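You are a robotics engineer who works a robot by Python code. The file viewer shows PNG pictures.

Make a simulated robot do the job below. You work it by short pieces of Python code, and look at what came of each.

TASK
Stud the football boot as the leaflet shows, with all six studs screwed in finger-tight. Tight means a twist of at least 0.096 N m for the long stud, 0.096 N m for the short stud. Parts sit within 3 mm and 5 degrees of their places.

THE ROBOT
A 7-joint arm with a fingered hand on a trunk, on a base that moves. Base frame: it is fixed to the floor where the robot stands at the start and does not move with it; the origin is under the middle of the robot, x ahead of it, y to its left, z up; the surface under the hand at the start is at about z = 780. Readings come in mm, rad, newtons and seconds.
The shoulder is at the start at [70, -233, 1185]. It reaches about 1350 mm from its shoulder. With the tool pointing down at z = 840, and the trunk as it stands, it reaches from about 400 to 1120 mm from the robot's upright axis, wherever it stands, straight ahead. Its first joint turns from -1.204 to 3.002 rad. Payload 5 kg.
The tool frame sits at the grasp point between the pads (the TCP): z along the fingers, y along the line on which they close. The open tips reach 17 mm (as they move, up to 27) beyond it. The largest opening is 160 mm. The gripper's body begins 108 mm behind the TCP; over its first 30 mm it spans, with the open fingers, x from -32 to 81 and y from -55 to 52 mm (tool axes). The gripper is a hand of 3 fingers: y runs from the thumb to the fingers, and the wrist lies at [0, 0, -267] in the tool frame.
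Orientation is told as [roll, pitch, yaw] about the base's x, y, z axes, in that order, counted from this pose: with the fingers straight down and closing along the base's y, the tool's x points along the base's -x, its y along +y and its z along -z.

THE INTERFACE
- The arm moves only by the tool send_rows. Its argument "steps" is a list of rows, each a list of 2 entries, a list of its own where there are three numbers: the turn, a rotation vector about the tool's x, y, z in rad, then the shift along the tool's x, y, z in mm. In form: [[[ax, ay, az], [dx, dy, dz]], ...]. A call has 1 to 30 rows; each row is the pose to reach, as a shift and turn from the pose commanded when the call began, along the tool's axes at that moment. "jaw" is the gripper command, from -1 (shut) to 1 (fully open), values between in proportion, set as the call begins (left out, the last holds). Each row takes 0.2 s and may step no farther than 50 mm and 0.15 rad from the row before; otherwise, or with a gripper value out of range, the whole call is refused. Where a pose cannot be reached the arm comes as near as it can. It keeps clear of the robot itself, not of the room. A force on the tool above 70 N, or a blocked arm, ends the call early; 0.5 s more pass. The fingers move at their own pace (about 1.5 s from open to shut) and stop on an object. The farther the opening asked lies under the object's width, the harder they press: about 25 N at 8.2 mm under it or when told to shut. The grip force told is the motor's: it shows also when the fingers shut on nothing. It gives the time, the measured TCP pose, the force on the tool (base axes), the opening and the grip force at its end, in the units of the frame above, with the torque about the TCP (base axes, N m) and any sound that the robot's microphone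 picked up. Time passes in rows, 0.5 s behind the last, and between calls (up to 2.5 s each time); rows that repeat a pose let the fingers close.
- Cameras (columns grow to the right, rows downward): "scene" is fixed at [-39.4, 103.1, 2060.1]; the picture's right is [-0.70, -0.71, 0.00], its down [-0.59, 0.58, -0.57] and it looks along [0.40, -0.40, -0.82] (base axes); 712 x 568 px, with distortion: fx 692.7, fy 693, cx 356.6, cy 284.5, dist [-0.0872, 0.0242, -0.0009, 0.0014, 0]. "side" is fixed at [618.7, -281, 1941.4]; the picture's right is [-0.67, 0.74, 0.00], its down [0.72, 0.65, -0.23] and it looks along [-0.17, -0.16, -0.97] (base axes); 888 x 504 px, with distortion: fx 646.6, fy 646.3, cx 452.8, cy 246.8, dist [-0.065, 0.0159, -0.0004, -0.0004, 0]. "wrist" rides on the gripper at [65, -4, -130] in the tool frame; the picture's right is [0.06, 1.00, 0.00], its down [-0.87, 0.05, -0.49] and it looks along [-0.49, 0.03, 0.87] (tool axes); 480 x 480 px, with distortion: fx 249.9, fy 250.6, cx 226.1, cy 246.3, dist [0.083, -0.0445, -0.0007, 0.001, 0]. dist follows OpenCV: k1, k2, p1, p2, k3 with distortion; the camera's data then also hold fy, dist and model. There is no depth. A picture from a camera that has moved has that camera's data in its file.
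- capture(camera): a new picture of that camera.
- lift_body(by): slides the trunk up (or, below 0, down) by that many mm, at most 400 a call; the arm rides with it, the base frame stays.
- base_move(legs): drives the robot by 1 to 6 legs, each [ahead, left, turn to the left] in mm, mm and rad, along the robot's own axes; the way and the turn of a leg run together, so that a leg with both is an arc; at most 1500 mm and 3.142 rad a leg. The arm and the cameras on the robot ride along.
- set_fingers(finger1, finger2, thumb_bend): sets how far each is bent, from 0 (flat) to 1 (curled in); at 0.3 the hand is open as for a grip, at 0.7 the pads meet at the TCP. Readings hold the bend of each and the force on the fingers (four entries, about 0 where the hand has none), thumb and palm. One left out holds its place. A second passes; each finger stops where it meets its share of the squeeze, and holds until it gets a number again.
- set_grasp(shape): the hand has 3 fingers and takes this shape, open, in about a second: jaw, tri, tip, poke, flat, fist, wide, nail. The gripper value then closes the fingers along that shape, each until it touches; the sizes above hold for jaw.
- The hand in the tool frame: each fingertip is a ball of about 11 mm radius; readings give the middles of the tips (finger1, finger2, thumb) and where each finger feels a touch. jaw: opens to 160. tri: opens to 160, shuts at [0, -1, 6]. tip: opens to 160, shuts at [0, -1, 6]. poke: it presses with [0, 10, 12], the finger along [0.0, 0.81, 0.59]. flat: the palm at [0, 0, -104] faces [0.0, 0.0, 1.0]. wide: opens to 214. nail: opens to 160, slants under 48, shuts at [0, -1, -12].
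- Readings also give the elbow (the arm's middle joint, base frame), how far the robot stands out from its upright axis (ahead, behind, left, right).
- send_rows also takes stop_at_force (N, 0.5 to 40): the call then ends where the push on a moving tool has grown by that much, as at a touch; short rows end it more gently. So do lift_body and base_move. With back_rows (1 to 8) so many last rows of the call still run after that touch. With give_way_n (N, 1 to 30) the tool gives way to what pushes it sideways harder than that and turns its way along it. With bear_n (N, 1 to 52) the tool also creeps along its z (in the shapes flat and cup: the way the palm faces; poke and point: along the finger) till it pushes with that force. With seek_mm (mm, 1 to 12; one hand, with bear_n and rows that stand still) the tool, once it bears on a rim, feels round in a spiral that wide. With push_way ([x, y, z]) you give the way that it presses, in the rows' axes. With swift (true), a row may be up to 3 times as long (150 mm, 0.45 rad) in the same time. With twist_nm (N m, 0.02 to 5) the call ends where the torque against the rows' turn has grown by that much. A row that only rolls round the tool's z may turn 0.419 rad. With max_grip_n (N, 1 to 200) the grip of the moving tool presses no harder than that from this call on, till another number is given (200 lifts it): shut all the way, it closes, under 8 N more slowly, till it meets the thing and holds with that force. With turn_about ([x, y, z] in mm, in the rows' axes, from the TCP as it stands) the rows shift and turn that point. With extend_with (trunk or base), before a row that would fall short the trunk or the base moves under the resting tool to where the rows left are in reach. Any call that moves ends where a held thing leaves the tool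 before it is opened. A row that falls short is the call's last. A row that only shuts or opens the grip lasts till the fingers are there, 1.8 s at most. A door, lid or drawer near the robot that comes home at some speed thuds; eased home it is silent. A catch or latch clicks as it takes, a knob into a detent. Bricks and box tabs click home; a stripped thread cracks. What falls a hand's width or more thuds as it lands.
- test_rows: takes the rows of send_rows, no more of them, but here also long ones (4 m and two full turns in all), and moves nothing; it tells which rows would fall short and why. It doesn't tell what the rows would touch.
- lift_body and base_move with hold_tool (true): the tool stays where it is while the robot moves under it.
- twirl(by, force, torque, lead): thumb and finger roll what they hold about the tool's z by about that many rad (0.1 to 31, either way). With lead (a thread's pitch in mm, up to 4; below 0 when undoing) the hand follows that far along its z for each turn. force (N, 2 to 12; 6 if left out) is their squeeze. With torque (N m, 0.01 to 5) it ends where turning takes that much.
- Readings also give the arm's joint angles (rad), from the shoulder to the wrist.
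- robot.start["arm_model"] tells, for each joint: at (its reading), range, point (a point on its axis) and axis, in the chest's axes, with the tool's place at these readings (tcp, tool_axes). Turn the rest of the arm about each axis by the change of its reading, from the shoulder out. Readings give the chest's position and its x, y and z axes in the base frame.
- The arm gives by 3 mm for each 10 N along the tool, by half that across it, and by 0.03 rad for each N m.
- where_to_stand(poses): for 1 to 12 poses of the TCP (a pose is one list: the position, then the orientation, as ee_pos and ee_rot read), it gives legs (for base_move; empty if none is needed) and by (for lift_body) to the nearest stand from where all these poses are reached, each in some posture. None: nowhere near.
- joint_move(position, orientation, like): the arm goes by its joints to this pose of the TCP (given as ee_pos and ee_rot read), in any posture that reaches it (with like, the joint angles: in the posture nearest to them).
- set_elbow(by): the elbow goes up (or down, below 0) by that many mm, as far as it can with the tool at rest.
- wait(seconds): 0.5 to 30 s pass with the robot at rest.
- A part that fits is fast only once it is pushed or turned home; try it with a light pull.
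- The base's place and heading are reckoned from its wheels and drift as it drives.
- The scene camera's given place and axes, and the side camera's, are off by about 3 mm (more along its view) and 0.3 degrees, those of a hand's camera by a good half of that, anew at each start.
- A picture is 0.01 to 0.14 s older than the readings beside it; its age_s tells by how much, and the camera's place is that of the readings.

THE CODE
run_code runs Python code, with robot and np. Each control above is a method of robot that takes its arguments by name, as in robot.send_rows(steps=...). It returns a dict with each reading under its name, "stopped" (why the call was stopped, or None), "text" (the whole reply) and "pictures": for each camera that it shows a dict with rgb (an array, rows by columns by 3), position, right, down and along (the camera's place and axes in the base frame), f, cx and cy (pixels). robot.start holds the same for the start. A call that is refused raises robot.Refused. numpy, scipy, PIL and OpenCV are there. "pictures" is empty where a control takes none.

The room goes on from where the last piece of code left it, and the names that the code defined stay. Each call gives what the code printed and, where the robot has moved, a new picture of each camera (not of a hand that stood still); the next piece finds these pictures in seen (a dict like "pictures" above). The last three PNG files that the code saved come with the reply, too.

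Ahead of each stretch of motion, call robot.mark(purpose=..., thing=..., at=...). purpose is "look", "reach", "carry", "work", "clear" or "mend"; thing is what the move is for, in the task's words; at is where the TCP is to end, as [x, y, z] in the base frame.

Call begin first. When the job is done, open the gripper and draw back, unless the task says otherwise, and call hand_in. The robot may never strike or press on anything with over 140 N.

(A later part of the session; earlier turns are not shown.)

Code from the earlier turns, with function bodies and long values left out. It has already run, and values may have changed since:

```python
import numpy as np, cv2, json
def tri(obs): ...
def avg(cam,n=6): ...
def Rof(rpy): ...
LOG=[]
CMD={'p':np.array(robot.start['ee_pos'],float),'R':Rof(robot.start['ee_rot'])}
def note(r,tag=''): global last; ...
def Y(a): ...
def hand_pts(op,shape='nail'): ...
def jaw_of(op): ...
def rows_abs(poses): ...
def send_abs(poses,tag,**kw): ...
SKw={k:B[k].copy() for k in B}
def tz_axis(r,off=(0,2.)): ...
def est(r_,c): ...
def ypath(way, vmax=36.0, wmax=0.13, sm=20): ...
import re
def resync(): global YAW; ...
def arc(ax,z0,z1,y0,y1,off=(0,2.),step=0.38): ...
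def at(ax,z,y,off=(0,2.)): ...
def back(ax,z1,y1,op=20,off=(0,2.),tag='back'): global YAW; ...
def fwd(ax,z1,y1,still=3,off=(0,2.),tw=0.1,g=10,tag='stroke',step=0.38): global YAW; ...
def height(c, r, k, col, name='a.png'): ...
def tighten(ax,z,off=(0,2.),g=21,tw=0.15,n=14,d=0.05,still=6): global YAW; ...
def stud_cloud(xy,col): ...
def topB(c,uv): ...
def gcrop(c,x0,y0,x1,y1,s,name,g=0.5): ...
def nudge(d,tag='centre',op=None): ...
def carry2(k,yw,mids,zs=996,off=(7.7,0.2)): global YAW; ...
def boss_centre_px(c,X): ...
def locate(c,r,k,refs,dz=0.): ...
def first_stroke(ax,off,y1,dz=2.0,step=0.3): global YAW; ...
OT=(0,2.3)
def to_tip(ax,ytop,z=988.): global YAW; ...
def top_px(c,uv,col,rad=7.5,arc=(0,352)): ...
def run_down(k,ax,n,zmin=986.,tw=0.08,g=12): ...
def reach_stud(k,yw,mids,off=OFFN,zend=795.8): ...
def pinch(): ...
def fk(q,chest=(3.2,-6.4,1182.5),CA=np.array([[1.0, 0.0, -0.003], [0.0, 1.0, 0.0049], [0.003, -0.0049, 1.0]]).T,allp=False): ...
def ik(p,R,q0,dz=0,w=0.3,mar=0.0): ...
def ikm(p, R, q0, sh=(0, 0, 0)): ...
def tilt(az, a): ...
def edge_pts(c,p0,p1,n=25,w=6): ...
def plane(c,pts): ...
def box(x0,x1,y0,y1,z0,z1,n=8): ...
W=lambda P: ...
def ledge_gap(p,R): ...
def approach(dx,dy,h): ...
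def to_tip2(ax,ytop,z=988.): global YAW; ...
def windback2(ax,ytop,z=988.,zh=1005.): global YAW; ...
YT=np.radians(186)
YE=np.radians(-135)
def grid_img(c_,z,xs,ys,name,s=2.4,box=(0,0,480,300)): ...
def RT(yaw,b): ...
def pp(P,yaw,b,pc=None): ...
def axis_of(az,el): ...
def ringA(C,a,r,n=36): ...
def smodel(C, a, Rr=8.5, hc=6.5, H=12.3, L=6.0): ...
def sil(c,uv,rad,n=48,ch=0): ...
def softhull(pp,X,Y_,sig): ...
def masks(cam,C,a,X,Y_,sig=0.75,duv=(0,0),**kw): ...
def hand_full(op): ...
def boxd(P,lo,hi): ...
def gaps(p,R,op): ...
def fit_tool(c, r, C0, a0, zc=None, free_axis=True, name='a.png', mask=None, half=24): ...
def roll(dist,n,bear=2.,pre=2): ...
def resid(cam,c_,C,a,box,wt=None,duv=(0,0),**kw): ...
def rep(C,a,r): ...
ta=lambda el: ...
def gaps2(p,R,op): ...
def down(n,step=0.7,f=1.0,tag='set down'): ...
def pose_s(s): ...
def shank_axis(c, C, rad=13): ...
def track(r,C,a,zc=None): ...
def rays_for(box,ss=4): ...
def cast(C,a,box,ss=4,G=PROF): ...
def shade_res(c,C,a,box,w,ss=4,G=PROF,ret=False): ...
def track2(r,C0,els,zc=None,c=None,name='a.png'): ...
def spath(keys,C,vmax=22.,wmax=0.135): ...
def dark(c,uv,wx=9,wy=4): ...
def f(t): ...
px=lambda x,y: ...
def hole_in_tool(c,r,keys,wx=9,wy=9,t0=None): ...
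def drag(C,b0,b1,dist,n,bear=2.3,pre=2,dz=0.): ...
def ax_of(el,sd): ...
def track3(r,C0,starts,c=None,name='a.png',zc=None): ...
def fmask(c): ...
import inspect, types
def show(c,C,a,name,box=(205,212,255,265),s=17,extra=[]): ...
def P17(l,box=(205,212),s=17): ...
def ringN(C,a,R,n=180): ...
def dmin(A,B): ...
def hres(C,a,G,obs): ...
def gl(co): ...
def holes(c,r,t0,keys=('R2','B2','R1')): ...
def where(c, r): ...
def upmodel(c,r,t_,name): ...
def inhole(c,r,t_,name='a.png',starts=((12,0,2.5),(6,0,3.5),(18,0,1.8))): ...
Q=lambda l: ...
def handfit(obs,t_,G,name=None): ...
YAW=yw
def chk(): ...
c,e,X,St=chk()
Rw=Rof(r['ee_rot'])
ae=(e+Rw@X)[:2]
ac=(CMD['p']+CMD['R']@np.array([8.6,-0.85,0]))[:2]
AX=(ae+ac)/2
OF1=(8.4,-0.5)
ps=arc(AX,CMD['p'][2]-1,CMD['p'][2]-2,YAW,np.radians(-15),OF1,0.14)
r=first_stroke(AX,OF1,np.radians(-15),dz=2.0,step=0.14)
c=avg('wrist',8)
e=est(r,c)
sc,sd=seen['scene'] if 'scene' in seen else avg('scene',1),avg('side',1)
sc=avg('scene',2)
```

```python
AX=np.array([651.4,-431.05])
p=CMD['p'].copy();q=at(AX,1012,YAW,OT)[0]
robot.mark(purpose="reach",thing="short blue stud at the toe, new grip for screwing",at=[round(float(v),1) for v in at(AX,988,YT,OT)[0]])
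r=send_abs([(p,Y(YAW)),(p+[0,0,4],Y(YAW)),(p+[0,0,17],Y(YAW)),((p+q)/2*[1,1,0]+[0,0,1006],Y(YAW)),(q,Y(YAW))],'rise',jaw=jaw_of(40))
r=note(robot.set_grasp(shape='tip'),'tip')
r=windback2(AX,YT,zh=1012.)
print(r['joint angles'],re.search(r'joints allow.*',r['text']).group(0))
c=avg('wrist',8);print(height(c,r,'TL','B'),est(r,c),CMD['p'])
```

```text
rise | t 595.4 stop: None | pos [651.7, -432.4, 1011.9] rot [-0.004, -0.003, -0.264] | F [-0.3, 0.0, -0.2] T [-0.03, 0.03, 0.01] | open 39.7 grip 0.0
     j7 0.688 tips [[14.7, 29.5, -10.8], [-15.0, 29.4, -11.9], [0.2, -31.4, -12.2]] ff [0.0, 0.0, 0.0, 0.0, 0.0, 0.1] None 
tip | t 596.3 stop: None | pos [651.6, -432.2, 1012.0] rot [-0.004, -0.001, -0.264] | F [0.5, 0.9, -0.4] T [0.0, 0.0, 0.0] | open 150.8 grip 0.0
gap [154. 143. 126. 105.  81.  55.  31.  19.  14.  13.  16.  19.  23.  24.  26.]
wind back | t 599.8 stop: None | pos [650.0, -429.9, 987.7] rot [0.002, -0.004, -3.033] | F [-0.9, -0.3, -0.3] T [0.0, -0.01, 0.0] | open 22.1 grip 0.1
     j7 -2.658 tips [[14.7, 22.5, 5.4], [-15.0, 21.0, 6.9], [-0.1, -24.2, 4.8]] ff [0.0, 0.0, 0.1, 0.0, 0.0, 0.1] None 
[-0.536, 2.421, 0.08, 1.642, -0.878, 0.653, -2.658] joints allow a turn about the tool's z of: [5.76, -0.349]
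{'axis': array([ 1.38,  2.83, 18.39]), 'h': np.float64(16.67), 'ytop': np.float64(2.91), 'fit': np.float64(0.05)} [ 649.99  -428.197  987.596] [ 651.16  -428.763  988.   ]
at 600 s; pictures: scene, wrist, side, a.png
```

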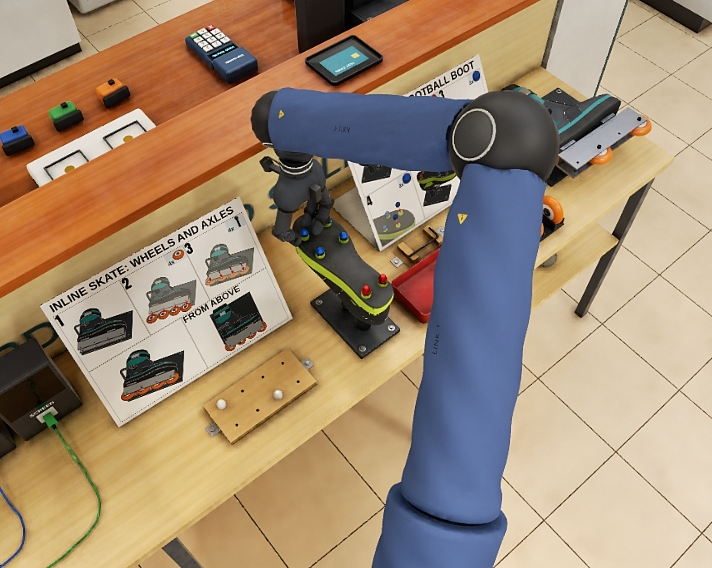

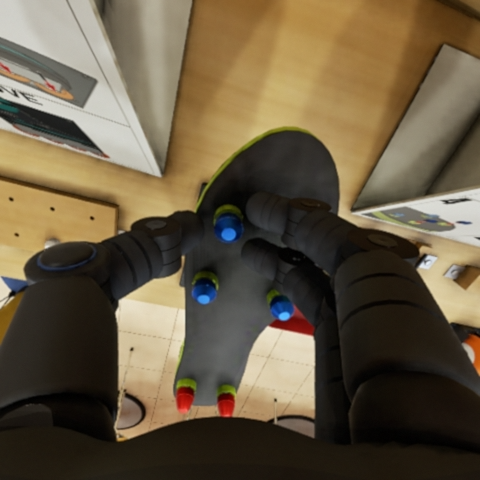

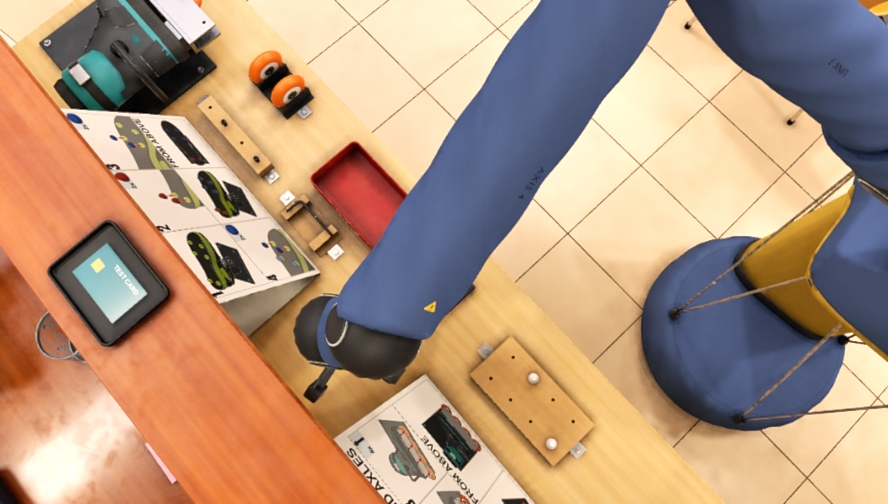

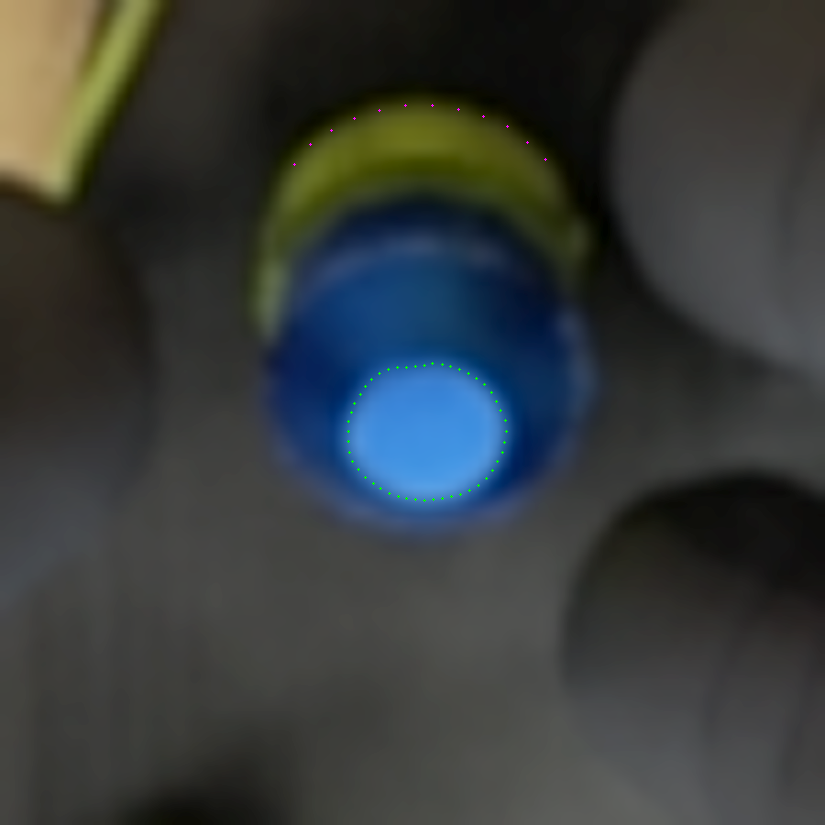

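```python
robot.mark(purpose="work",thing="screw in the short blue stud at the toe",at=[round(float(v),1) for v in at(AX,986.2,YT,OT)[0]])
r,done=run_down('TL',AX,3)
print(done,np.degrees(YAW))
```

```text
stroke | t 604.9 stop: None | pos [649.6, -428.9, 987.2] rot [-0.003, -0.007, -2.359] | F [-6.0, 1.8, 0.5] T [-0.01, 0.03, 0.0] | open 3.6 grip 12.0
     j7 2.765 tips [[15.3, 12.8, 6.5], [-15.0, 9.4, 5.9], [0.4, -14.8, 5.4]] ff [6.8, 6.7, 0.0, 0.0, 12.6, 0.1] [[9.0, 8.1, 6.1], [-8.1, 5.8, 5.6], [-1.5, -4.8, 5.1]] 
back | t 610.4 stop: None | pos [649.5, -429.6, 988.1] rot [-0.001, -0.004, -3.035] | F [0.4, 0.4, 0.2] T [0.01, 0.0, 0.02] | open 23.5 grip 0.0
     j7 -2.555 tips [[14.8, 22.4, 5.7], [-14.7, 22.1, 6.6], [0.2, -23.0, 5.0]] ff [0.2, 0.1, 0.2, 0.0, 0.0, 0.0] None 
{'axis': array([ 1.01,  2.46, 18.54]), 'h': np.float64(16.13), 'ytop': np.float64(2.51), 'fit': np.float64(0.07)}
stroke | t 615.4 stop: None | pos [648.0, -428.8, 986.4] rot [-0.007, -0.001, -2.361] | F [-3.1, -1.6, 0.0] T [-0.03, 0.01, 0.02] | open 4.7 grip 12.3
     j7 2.777 tips [[14.8, 13.1, 6.0], [-15.0, 9.3, 5.6], [0.6, -14.0, 5.2]] ff [7.7, 7.1, 0.0, 0.0, 10.4, 0.1] [[8.2, 9.5, 6.3], [-7.1, 7.3, 6.5], [1.1, -5.3, 4.9]] 
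back | t 620.9 stop: None | pos [650.7, -429.6, 985.5] rot [0.0, -0.001, -3.036] | F [1.0, 0.1, 0.7] T [0.01, -0.01, 0.04] | open 23.0 grip 0.1
     j7 -2.555 tips [[14.6, 21.7, 6.5], [-14.0, 21.8, 6.2], [-0.5, -22.9, 4.4]] ff [0.0, 0.0, 0.1, 0.1, 0.0, 0.0] None 
{'axis': array([ 0.65,  2.48, 16.81]), 'h': np.float64(15.38), 'ytop': np.float64(2.49), 'fit': np.float64(0.07)}
stroke | t 626.0 stop: None | pos [648.7, -429.5, 985.9] rot [0.0, -0.003, -2.362] | F [-0.5, 3.0, -0.8] T [0.01, 0.0, 0.02] | open 4.8 grip 12.2
     j7 2.777 tips [[14.8, 9.5, 6.2], [-15.2, 8.7, 5.8], [0.2, -16.1, 4.0]] ff [8.2, 6.1, 0.0, 0.0, 11.0, 0.0] [[8.4, 5.9, 5.9], [-8.6, 4.6, 6.6], [-0.3, -5.5, 5.3]] 
back | t 630.9 stop: None | pos [652.1, -429.6, 986.4] rot [-0.002, -0.005, -3.03] | F [0.2, -0.2, 1.2] T [0.04, 0.0, 0.01] | open 22.7 grip 0.1
     j7 -2.557 tips [[15.5, 22.1, 6.1], [-14.6, 22.2, 5.6], [0.0, -23.1, 4.7]] ff [0.0, 0.0, 0.0, 0.0, 0.0, 0.1] None 
{'axis': array([-0.03,  2.77, 17.7 ]), 'h': np.float64(14.88), 'ytop': np.float64(2.79), 'fit': np.float64(0.06)}
False 186.0
at 631 s; pictures: scene, wrist, side, a.png
```

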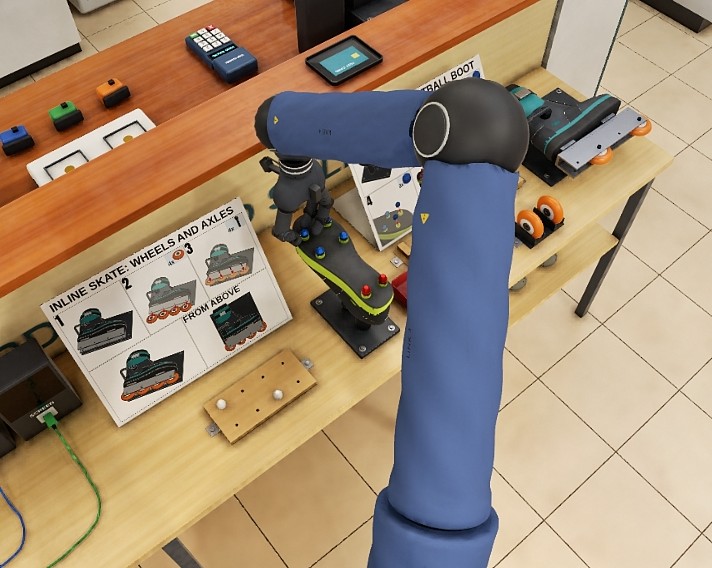

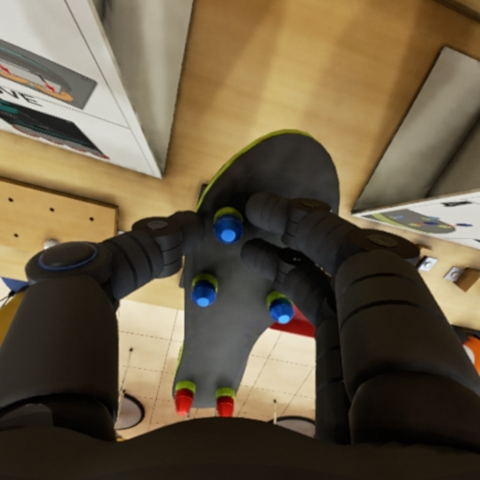

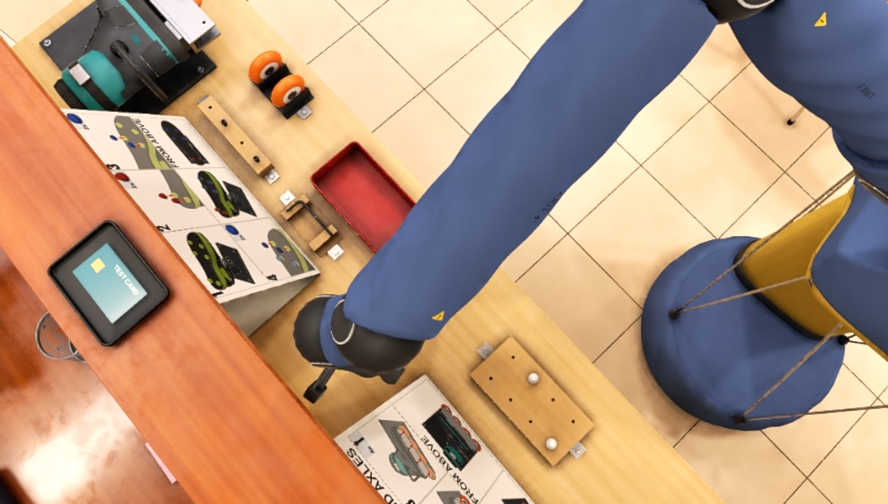

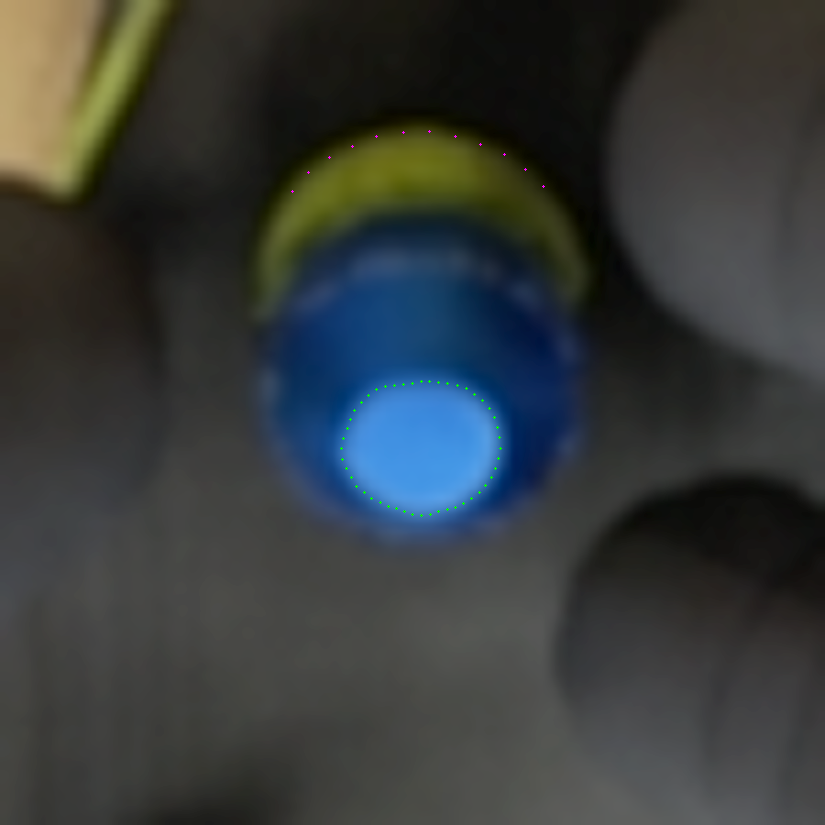

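```python
done=False
for i in range(3):
    r=fwd(AX,986.,YE,off=OT,tw=0.08,g=12);tq=tz_axis(r,OT);print('torque',round(tq,3),r['stopped'],np.degrees(YAW))
    if r['stopped'] or tq>0.06: done=True;break
    r=back(AX,CMD['p'][2],YT,op=22,off=OT);c=avg('wrist',6);hh=height(c,r,'TL','B');print(hh)
    if hh['h']<13.4: break
print(done,r['joint angles'])
```

```text
stroke | t 636.4 stop: stopped in row 19: the torque grew by the amount asked; the commanded pose is now the measured one | pos [650.1, -428.6, 984.8] rot [-0.005, 0.0, -2.359] | F [1.8, 4.6, -0.6] T [0.02, 0.03, 0.1] | open 5.7 grip 12.0
     j7 2.772 tips [[15.0, 5.4, 4.9], [-15.6, 11.2, 6.4], [-0.1, -16.5, 5.0]] ff [13.0, 6.3, 0.0, 0.0, 10.2, 0.0] [[7.0, 3.5, 5.5], [-8.0, 7.2, 5.8], [1.3, -6.8, 5.0]] 
torque 0.09 stopped in row 19: the torque grew by the amount asked; the commanded pose is now the measured one -119.32920902521568
True [-0.679, 2.175, 0.529, 1.58, -1.319, 0.454, 2.772]
at 636 s; pictures: scene, wrist, side
```

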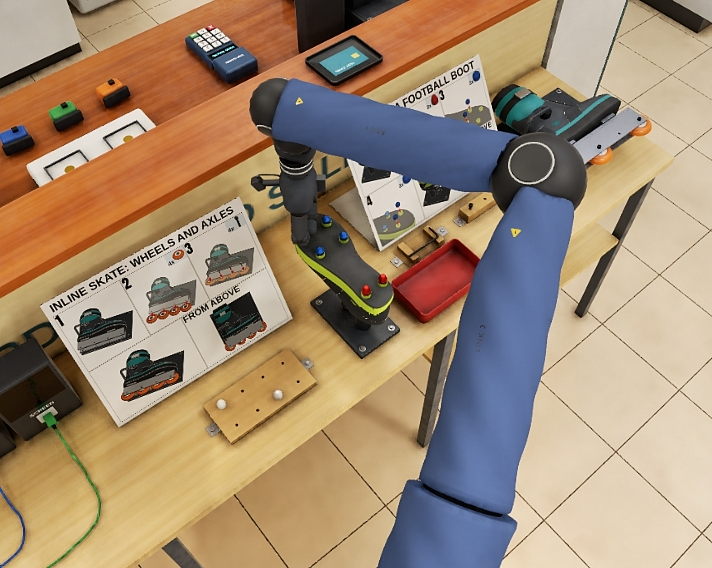

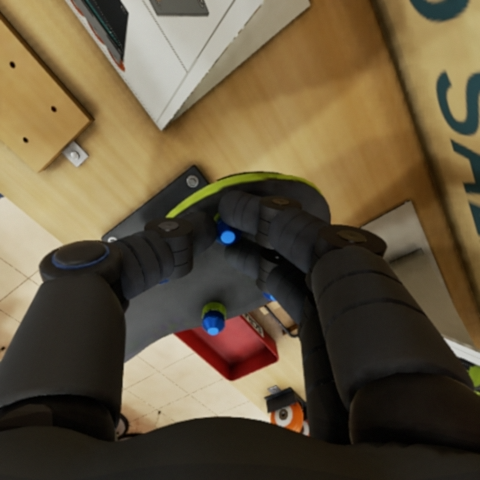

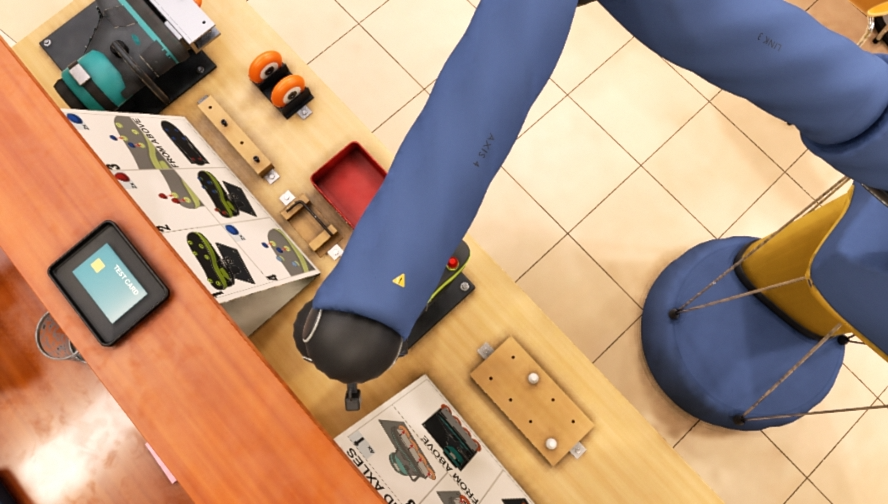

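```python
resync();print(np.degrees(YAW))
r=back(AX,986.3,np.radians(-45),op=22,off=OT)
c=avg('wrist',10);print(height(c,r,'TL','B'),est(r,c),CMD['p'])
gcrop(c,120,60,360,300,4,'b.png',0.7)
```

```text
commanded [ 649.784 -428.726  985.282] [-0.004 -0.002 -2.357] 0.29 14 measured [650.1, -428.6, 984.8] [-0.005, 0.0, -2.359]
-135.03154870596367
back | t 638.9 stop: None | pos [650.6, -433.9, 987.5] rot [-0.003, 0.004, -0.784] | F [-0.7, 0.2, -0.1] T [-0.01, -0.04, 0.02] | open 23.2 grip 0.1
     j7 1.269 tips [[15.7, 21.7, 6.1], [-14.9, 22.0, 5.6], [0.2, -22.6, 5.4]] ff [0.0, 0.1, 0.1, 0.1, 0.1, 0.0] None 
{'axis': array([ 0.53,  2.49, 17.59]), 'h': np.float64(11.1), 'ytop': np.float64(2.42), 'fit': np.float64(0.08)} [ 650.103 -433.524  986.803] [ 649.774 -432.676  986.3  ]
at 639 s; pictures: scene, wrist, side, a.png, b.png
```

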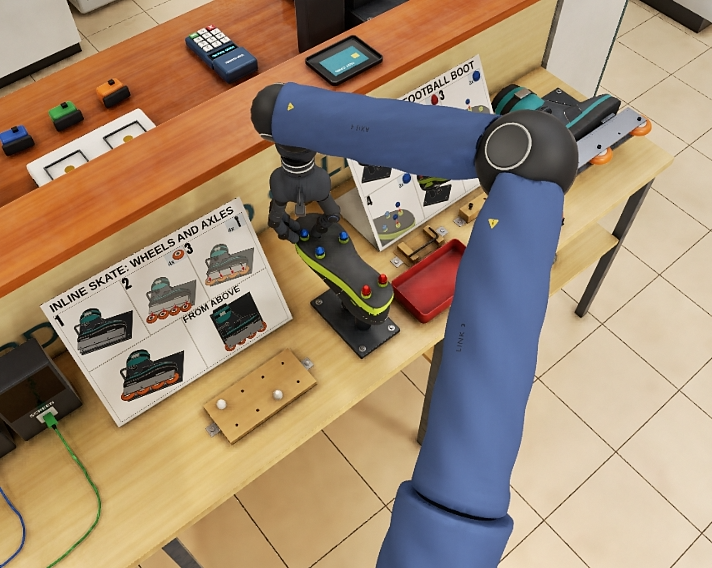

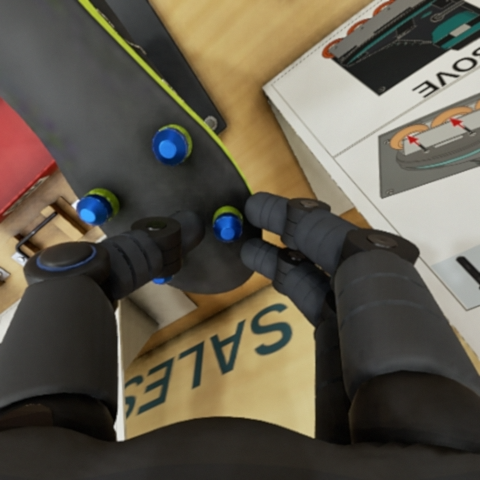

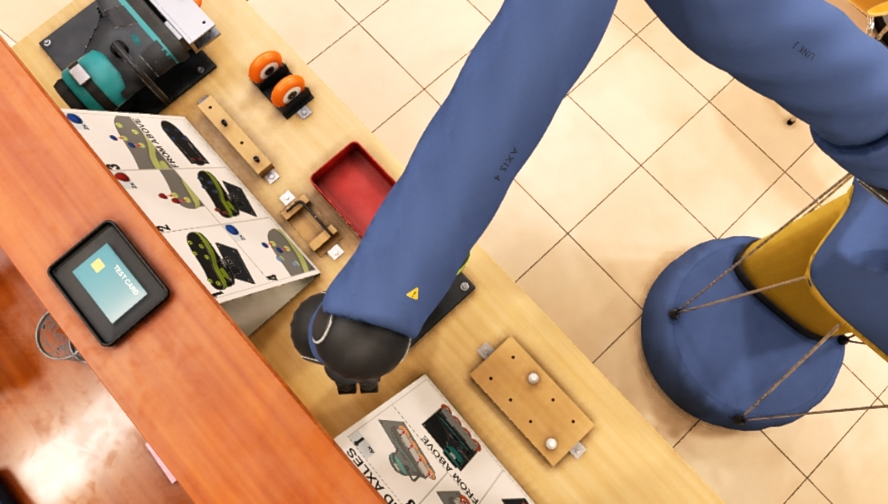

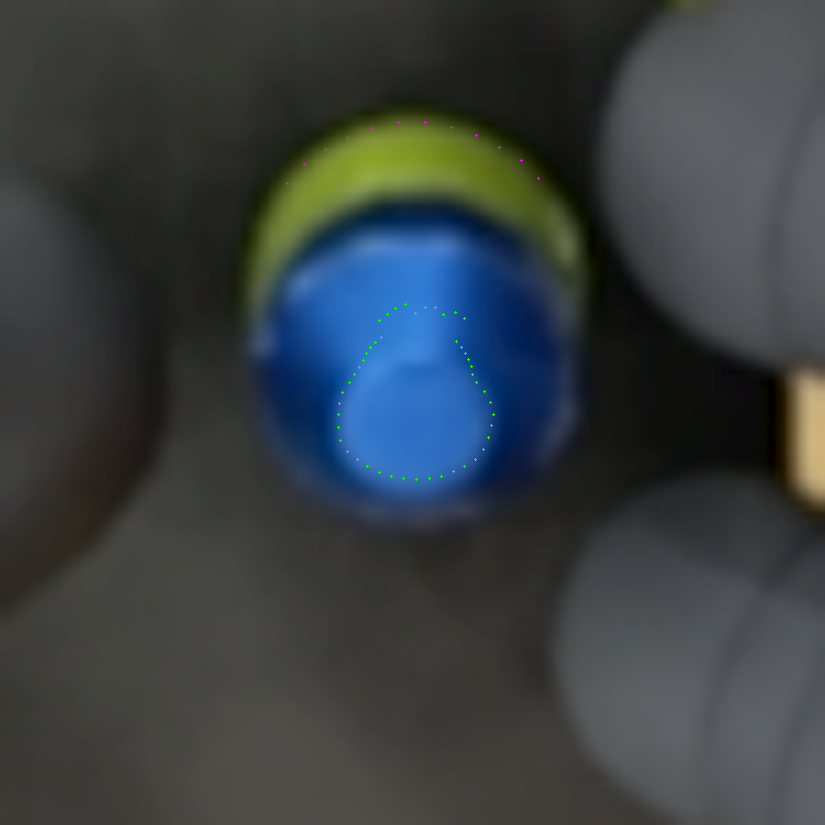

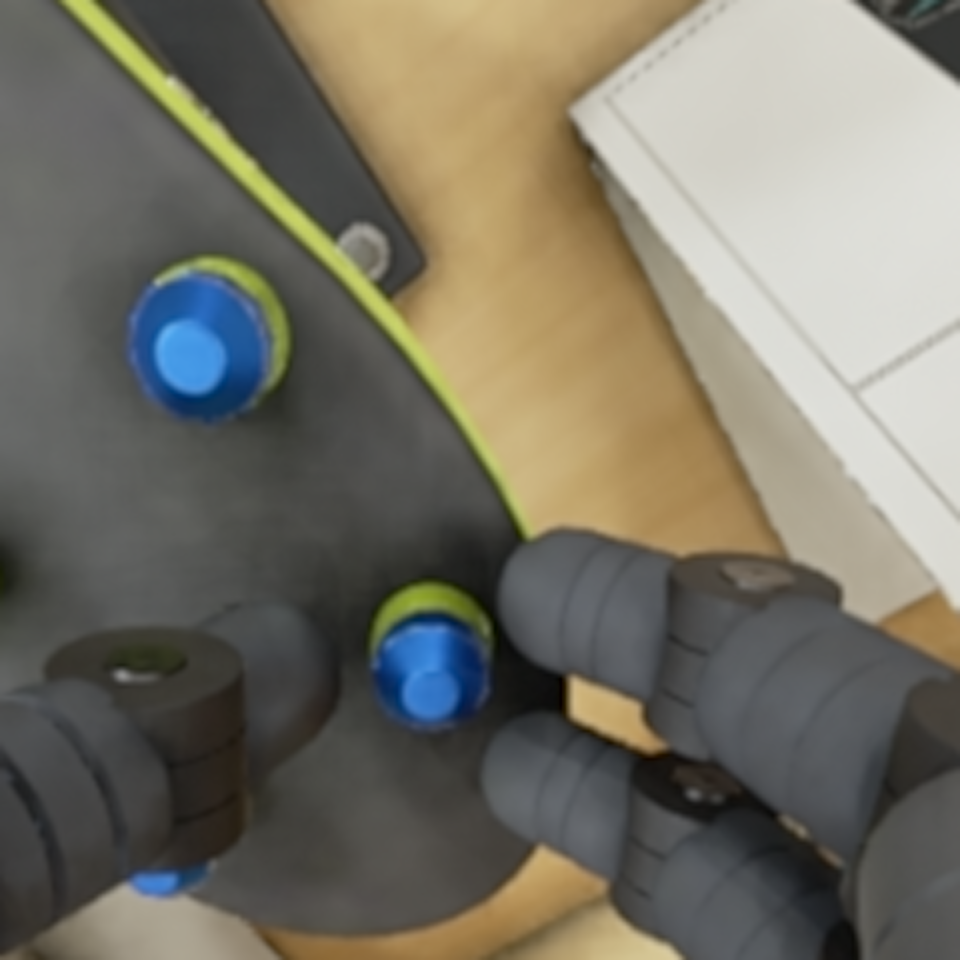

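```python
r=tighten(AX,985.8,off=OT,g=20,tw=0.15,n=16)
print(r.get('sound'),r['text'])
```

```text
firm grip | t 640.8 stop: None | pos [650.0, -434.4, 984.9] rot [-0.004, 0.004, -0.788] | F [-0.9, -1.3, 0.6] T [0.01, -0.01, 0.09] | open 6.7 grip 20.0
     j7 1.274 tips [[15.1, 10.7, 4.7], [-15.0, 8.2, 5.2], [0.3, -14.7, 4.0]] ff [7.9, 8.3, 0.0, 0.1, 16.1, 0.0] [[7.8, 6.9, 4.4], [-7.4, 5.6, 4.4], [1.7, -6.0, 3.4]] 
tighten | t 643.0 stop: stopped in row 5: the torque grew by the amount asked; the commanded pose is now the measured one | pos [649.4, -432.5, 984.2] rot [-0.001, 0.003, -0.995] | F [0.0, -3.4, 0.2] T [-0.01, 0.0, 0.13] | open 6.6 grip 19.5
     j7 1.47 tips [[15.1, 10.7, 4.7], [-14.1, 7.6, 4.8], [0.3, -14.7, 4.0]] ff [17.0, 10.8, 0.0, 0.1, 16.7, 0.1] [[7.8, 7.8, 5.2], [-8.1, 4.4, 5.4], [0.7, -6.6, 3.9]] 
   torque before 0.091 after 0.137 turned 0.196 stopped in row 5: the torque grew by the amount asked; the commanded pose is now the measured one
None t: 643.0
ee_pos: [649.4, -432.5, 984.2]
ee_rot: [-0.001, 0.003, -0.995]
wrist_force: [0.0, -3.4, 0.2]
ft_torque: [-0.01, 0.0, 0.13]
opening: 6.6
finger_force: 19.5
shape: tip
bend: [0.7, 0.71, 0.67]
finger forces: [17.0, 10.8, 0.0, 0.1, 16.7, 0.1]
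fingertips: [[15.1, 10.7, 4.7], [-14.1, 7.6, 4.8], [0.3, -14.7, 4.0]]
touch: [[7.8, 7.8, 5.2], [-8.1, 4.4, 5.4], [0.7, -6.6, 3.9]]
joint angles: [-0.588, 2.278, 0.3, 1.607, -1.131, 0.55, 1.47]
elbow: [222.6, -445.0, 1474.7]
joints allow a turn about the tool's z of: [1.571, -4.712]
trunk travel left (down, up): [-572.0, 368.0]
robot x, y, heading: [-80.2, 211.8, -0.004]
stands out: [800.0, 280.0, 280.0, 756.0]
chest position: [-78.0, 202.1, 1181.5]
chest axes: [[1.0, -0.005, -0.0039], [0.0051, 1.0, 0.0059], [0.0039, -0.0059, 1.0]]
stopped in row 5: the torque grew by the amount asked; the commanded pose is now the measured one
at 643 s; pictures: scene, wrist, side
```

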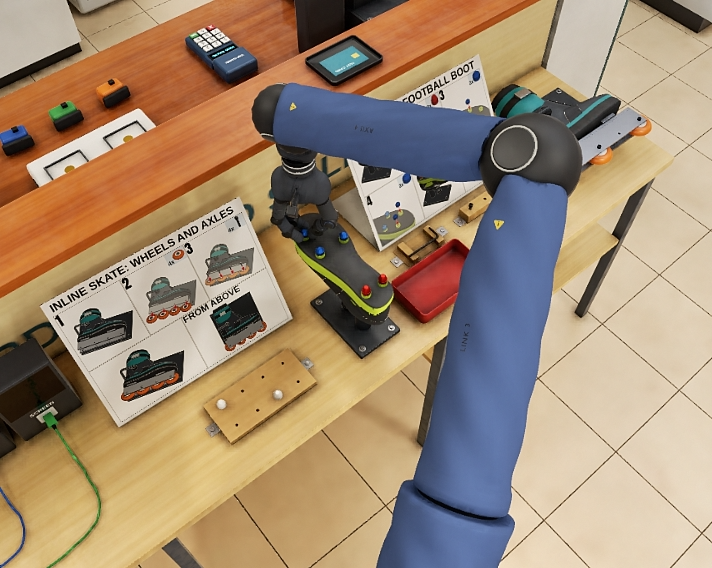

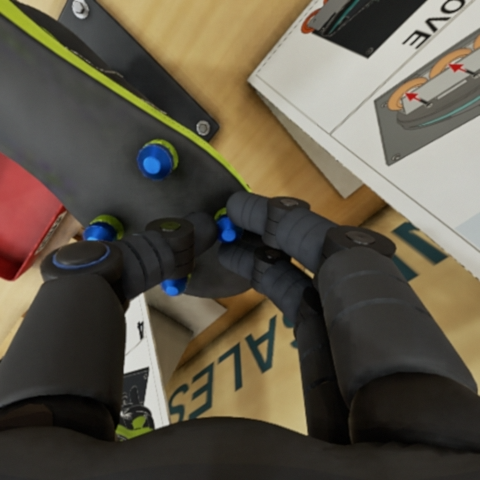

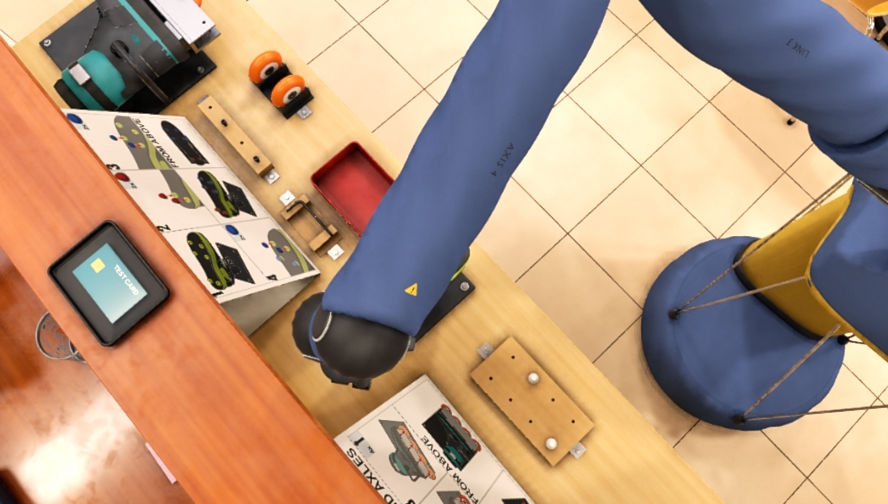

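```python
for t,r_ in LOG:
    if t.startswith('tighten'): print(t,r_['t'],r_['ee_pos'],r_['ft_torque'],r_['finger_force'],(r_['stopped'] or 'no stop')[:45],r_.get('sound'))
print([ (t,r_['t'],r_.get('sound')) for t,r_ in LOG if r_.get('sound')])
resync();p=CMD['p'].copy();goal=np.array([480.,-290,1085])
pre=[(p+[0,0,z_],Y(YAW)) for z_ in (0,1,6,18)]
sv=CMD['p'].copy();CMD['p']=p+[0,0,18]
ps=pre+ypath([(p+[-5,4,55],YAW),(goal,YAW)],vmax=36)[1:]
CMD['p']=sv
print(len(ps),robot.test_rows(steps=rows_abs(ps))['text'][:80],[q[0].round() for q in ps])
robot.mark(purpose="clear",thing="football boot, all six studs in",at=goal.tolist())
r=send_abs(ps,'release',jaw=jaw_of(44))
sd=avg('side',6);sc=avg('scene',6);c=avg('wrist',6)
gcrop(sd,300,210,490,385,5,'a.png',0.8);gcrop(sc,270,195,420,365,5,'b.png',0.8)
```

```text
tighten 127.4 [463.4, -459.2, 970.5] [-0.04, -0.07, 0.06] 19.8 stopped in row 4: the torque grew by the amou None
tighten 136.2 [464.4, -458.4, 972.6] [0.01, 0.08, 0.17] 20.1 no stop None
tighten 259.5 [470.2, -421.7, 973.2] [0.03, -0.04, 0.05] 21.4 stopped in row 13: the torque grew by the amo None
tighten 340.2 [590.1, -482.6, 986.1] [-0.02, 0.01, 0.12] 19.8 stopped in row 5: the torque grew by the amou None
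tighten 413.4 [599.2, -424.9, 984.7] [-0.02, -0.04, 0.12] 19.8 stopped in row 7: the torque grew by the amou None
tighten 494.7 [648.7, -488.6, 984.2] [0.03, 0.02, 0.15] 19.9 stopped in row 7: the torque grew by the amou None
tighten 643.0 [649.4, -432.5, 984.2] [-0.01, 0.0, 0.13] 19.5 stopped in row 5: the torque grew by the amou None
[]
commanded [ 649.009 -432.754  984.723] [-0.002  0.003 -1.002] 0.25 14 measured [649.4, -432.5, 984.2] [-0.001, 0.003, -0.995]
13 every row is in reach
fingertips at the last pose, as now bent (base frame): [[4 [array([ 649., -433.,  985.]), array([ 649., -433.,  986.]), array([ 649., -433.,  991.]), array([ 649., -433., 1003.]), array([ 642., -427., 1034.]), array([ 621., -409., 1046.]), array([ 598., -390., 1052.]), array([ 574., -370., 1059.]), array([ 551., -350., 1065.]), array([ 528., -330., 1072.]), array([ 504., -311., 1078.]), array([ 488., -297., 1083.]), array([ 480., -290., 1085.])]
release | t 646.1 stop: None | pos [478.7, -290.2, 1085.7] rot [-0.002, 0.0, -1.001] | F [-0.5, -0.3, -0.3] T [0.03, -0.07, 0.0] | open 45.4 grip 0.1
     j7 1.798 tips [[15.6, 33.3, 7.1], [-15.0, 33.2, 5.9], [-0.1, -34.6, 4.5]] ff [0.0, 0.1, 0.1, 0.0, 0.0, 0.0] None
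at 646 s; pictures: scene, wrist, side, a.png, b.png
```

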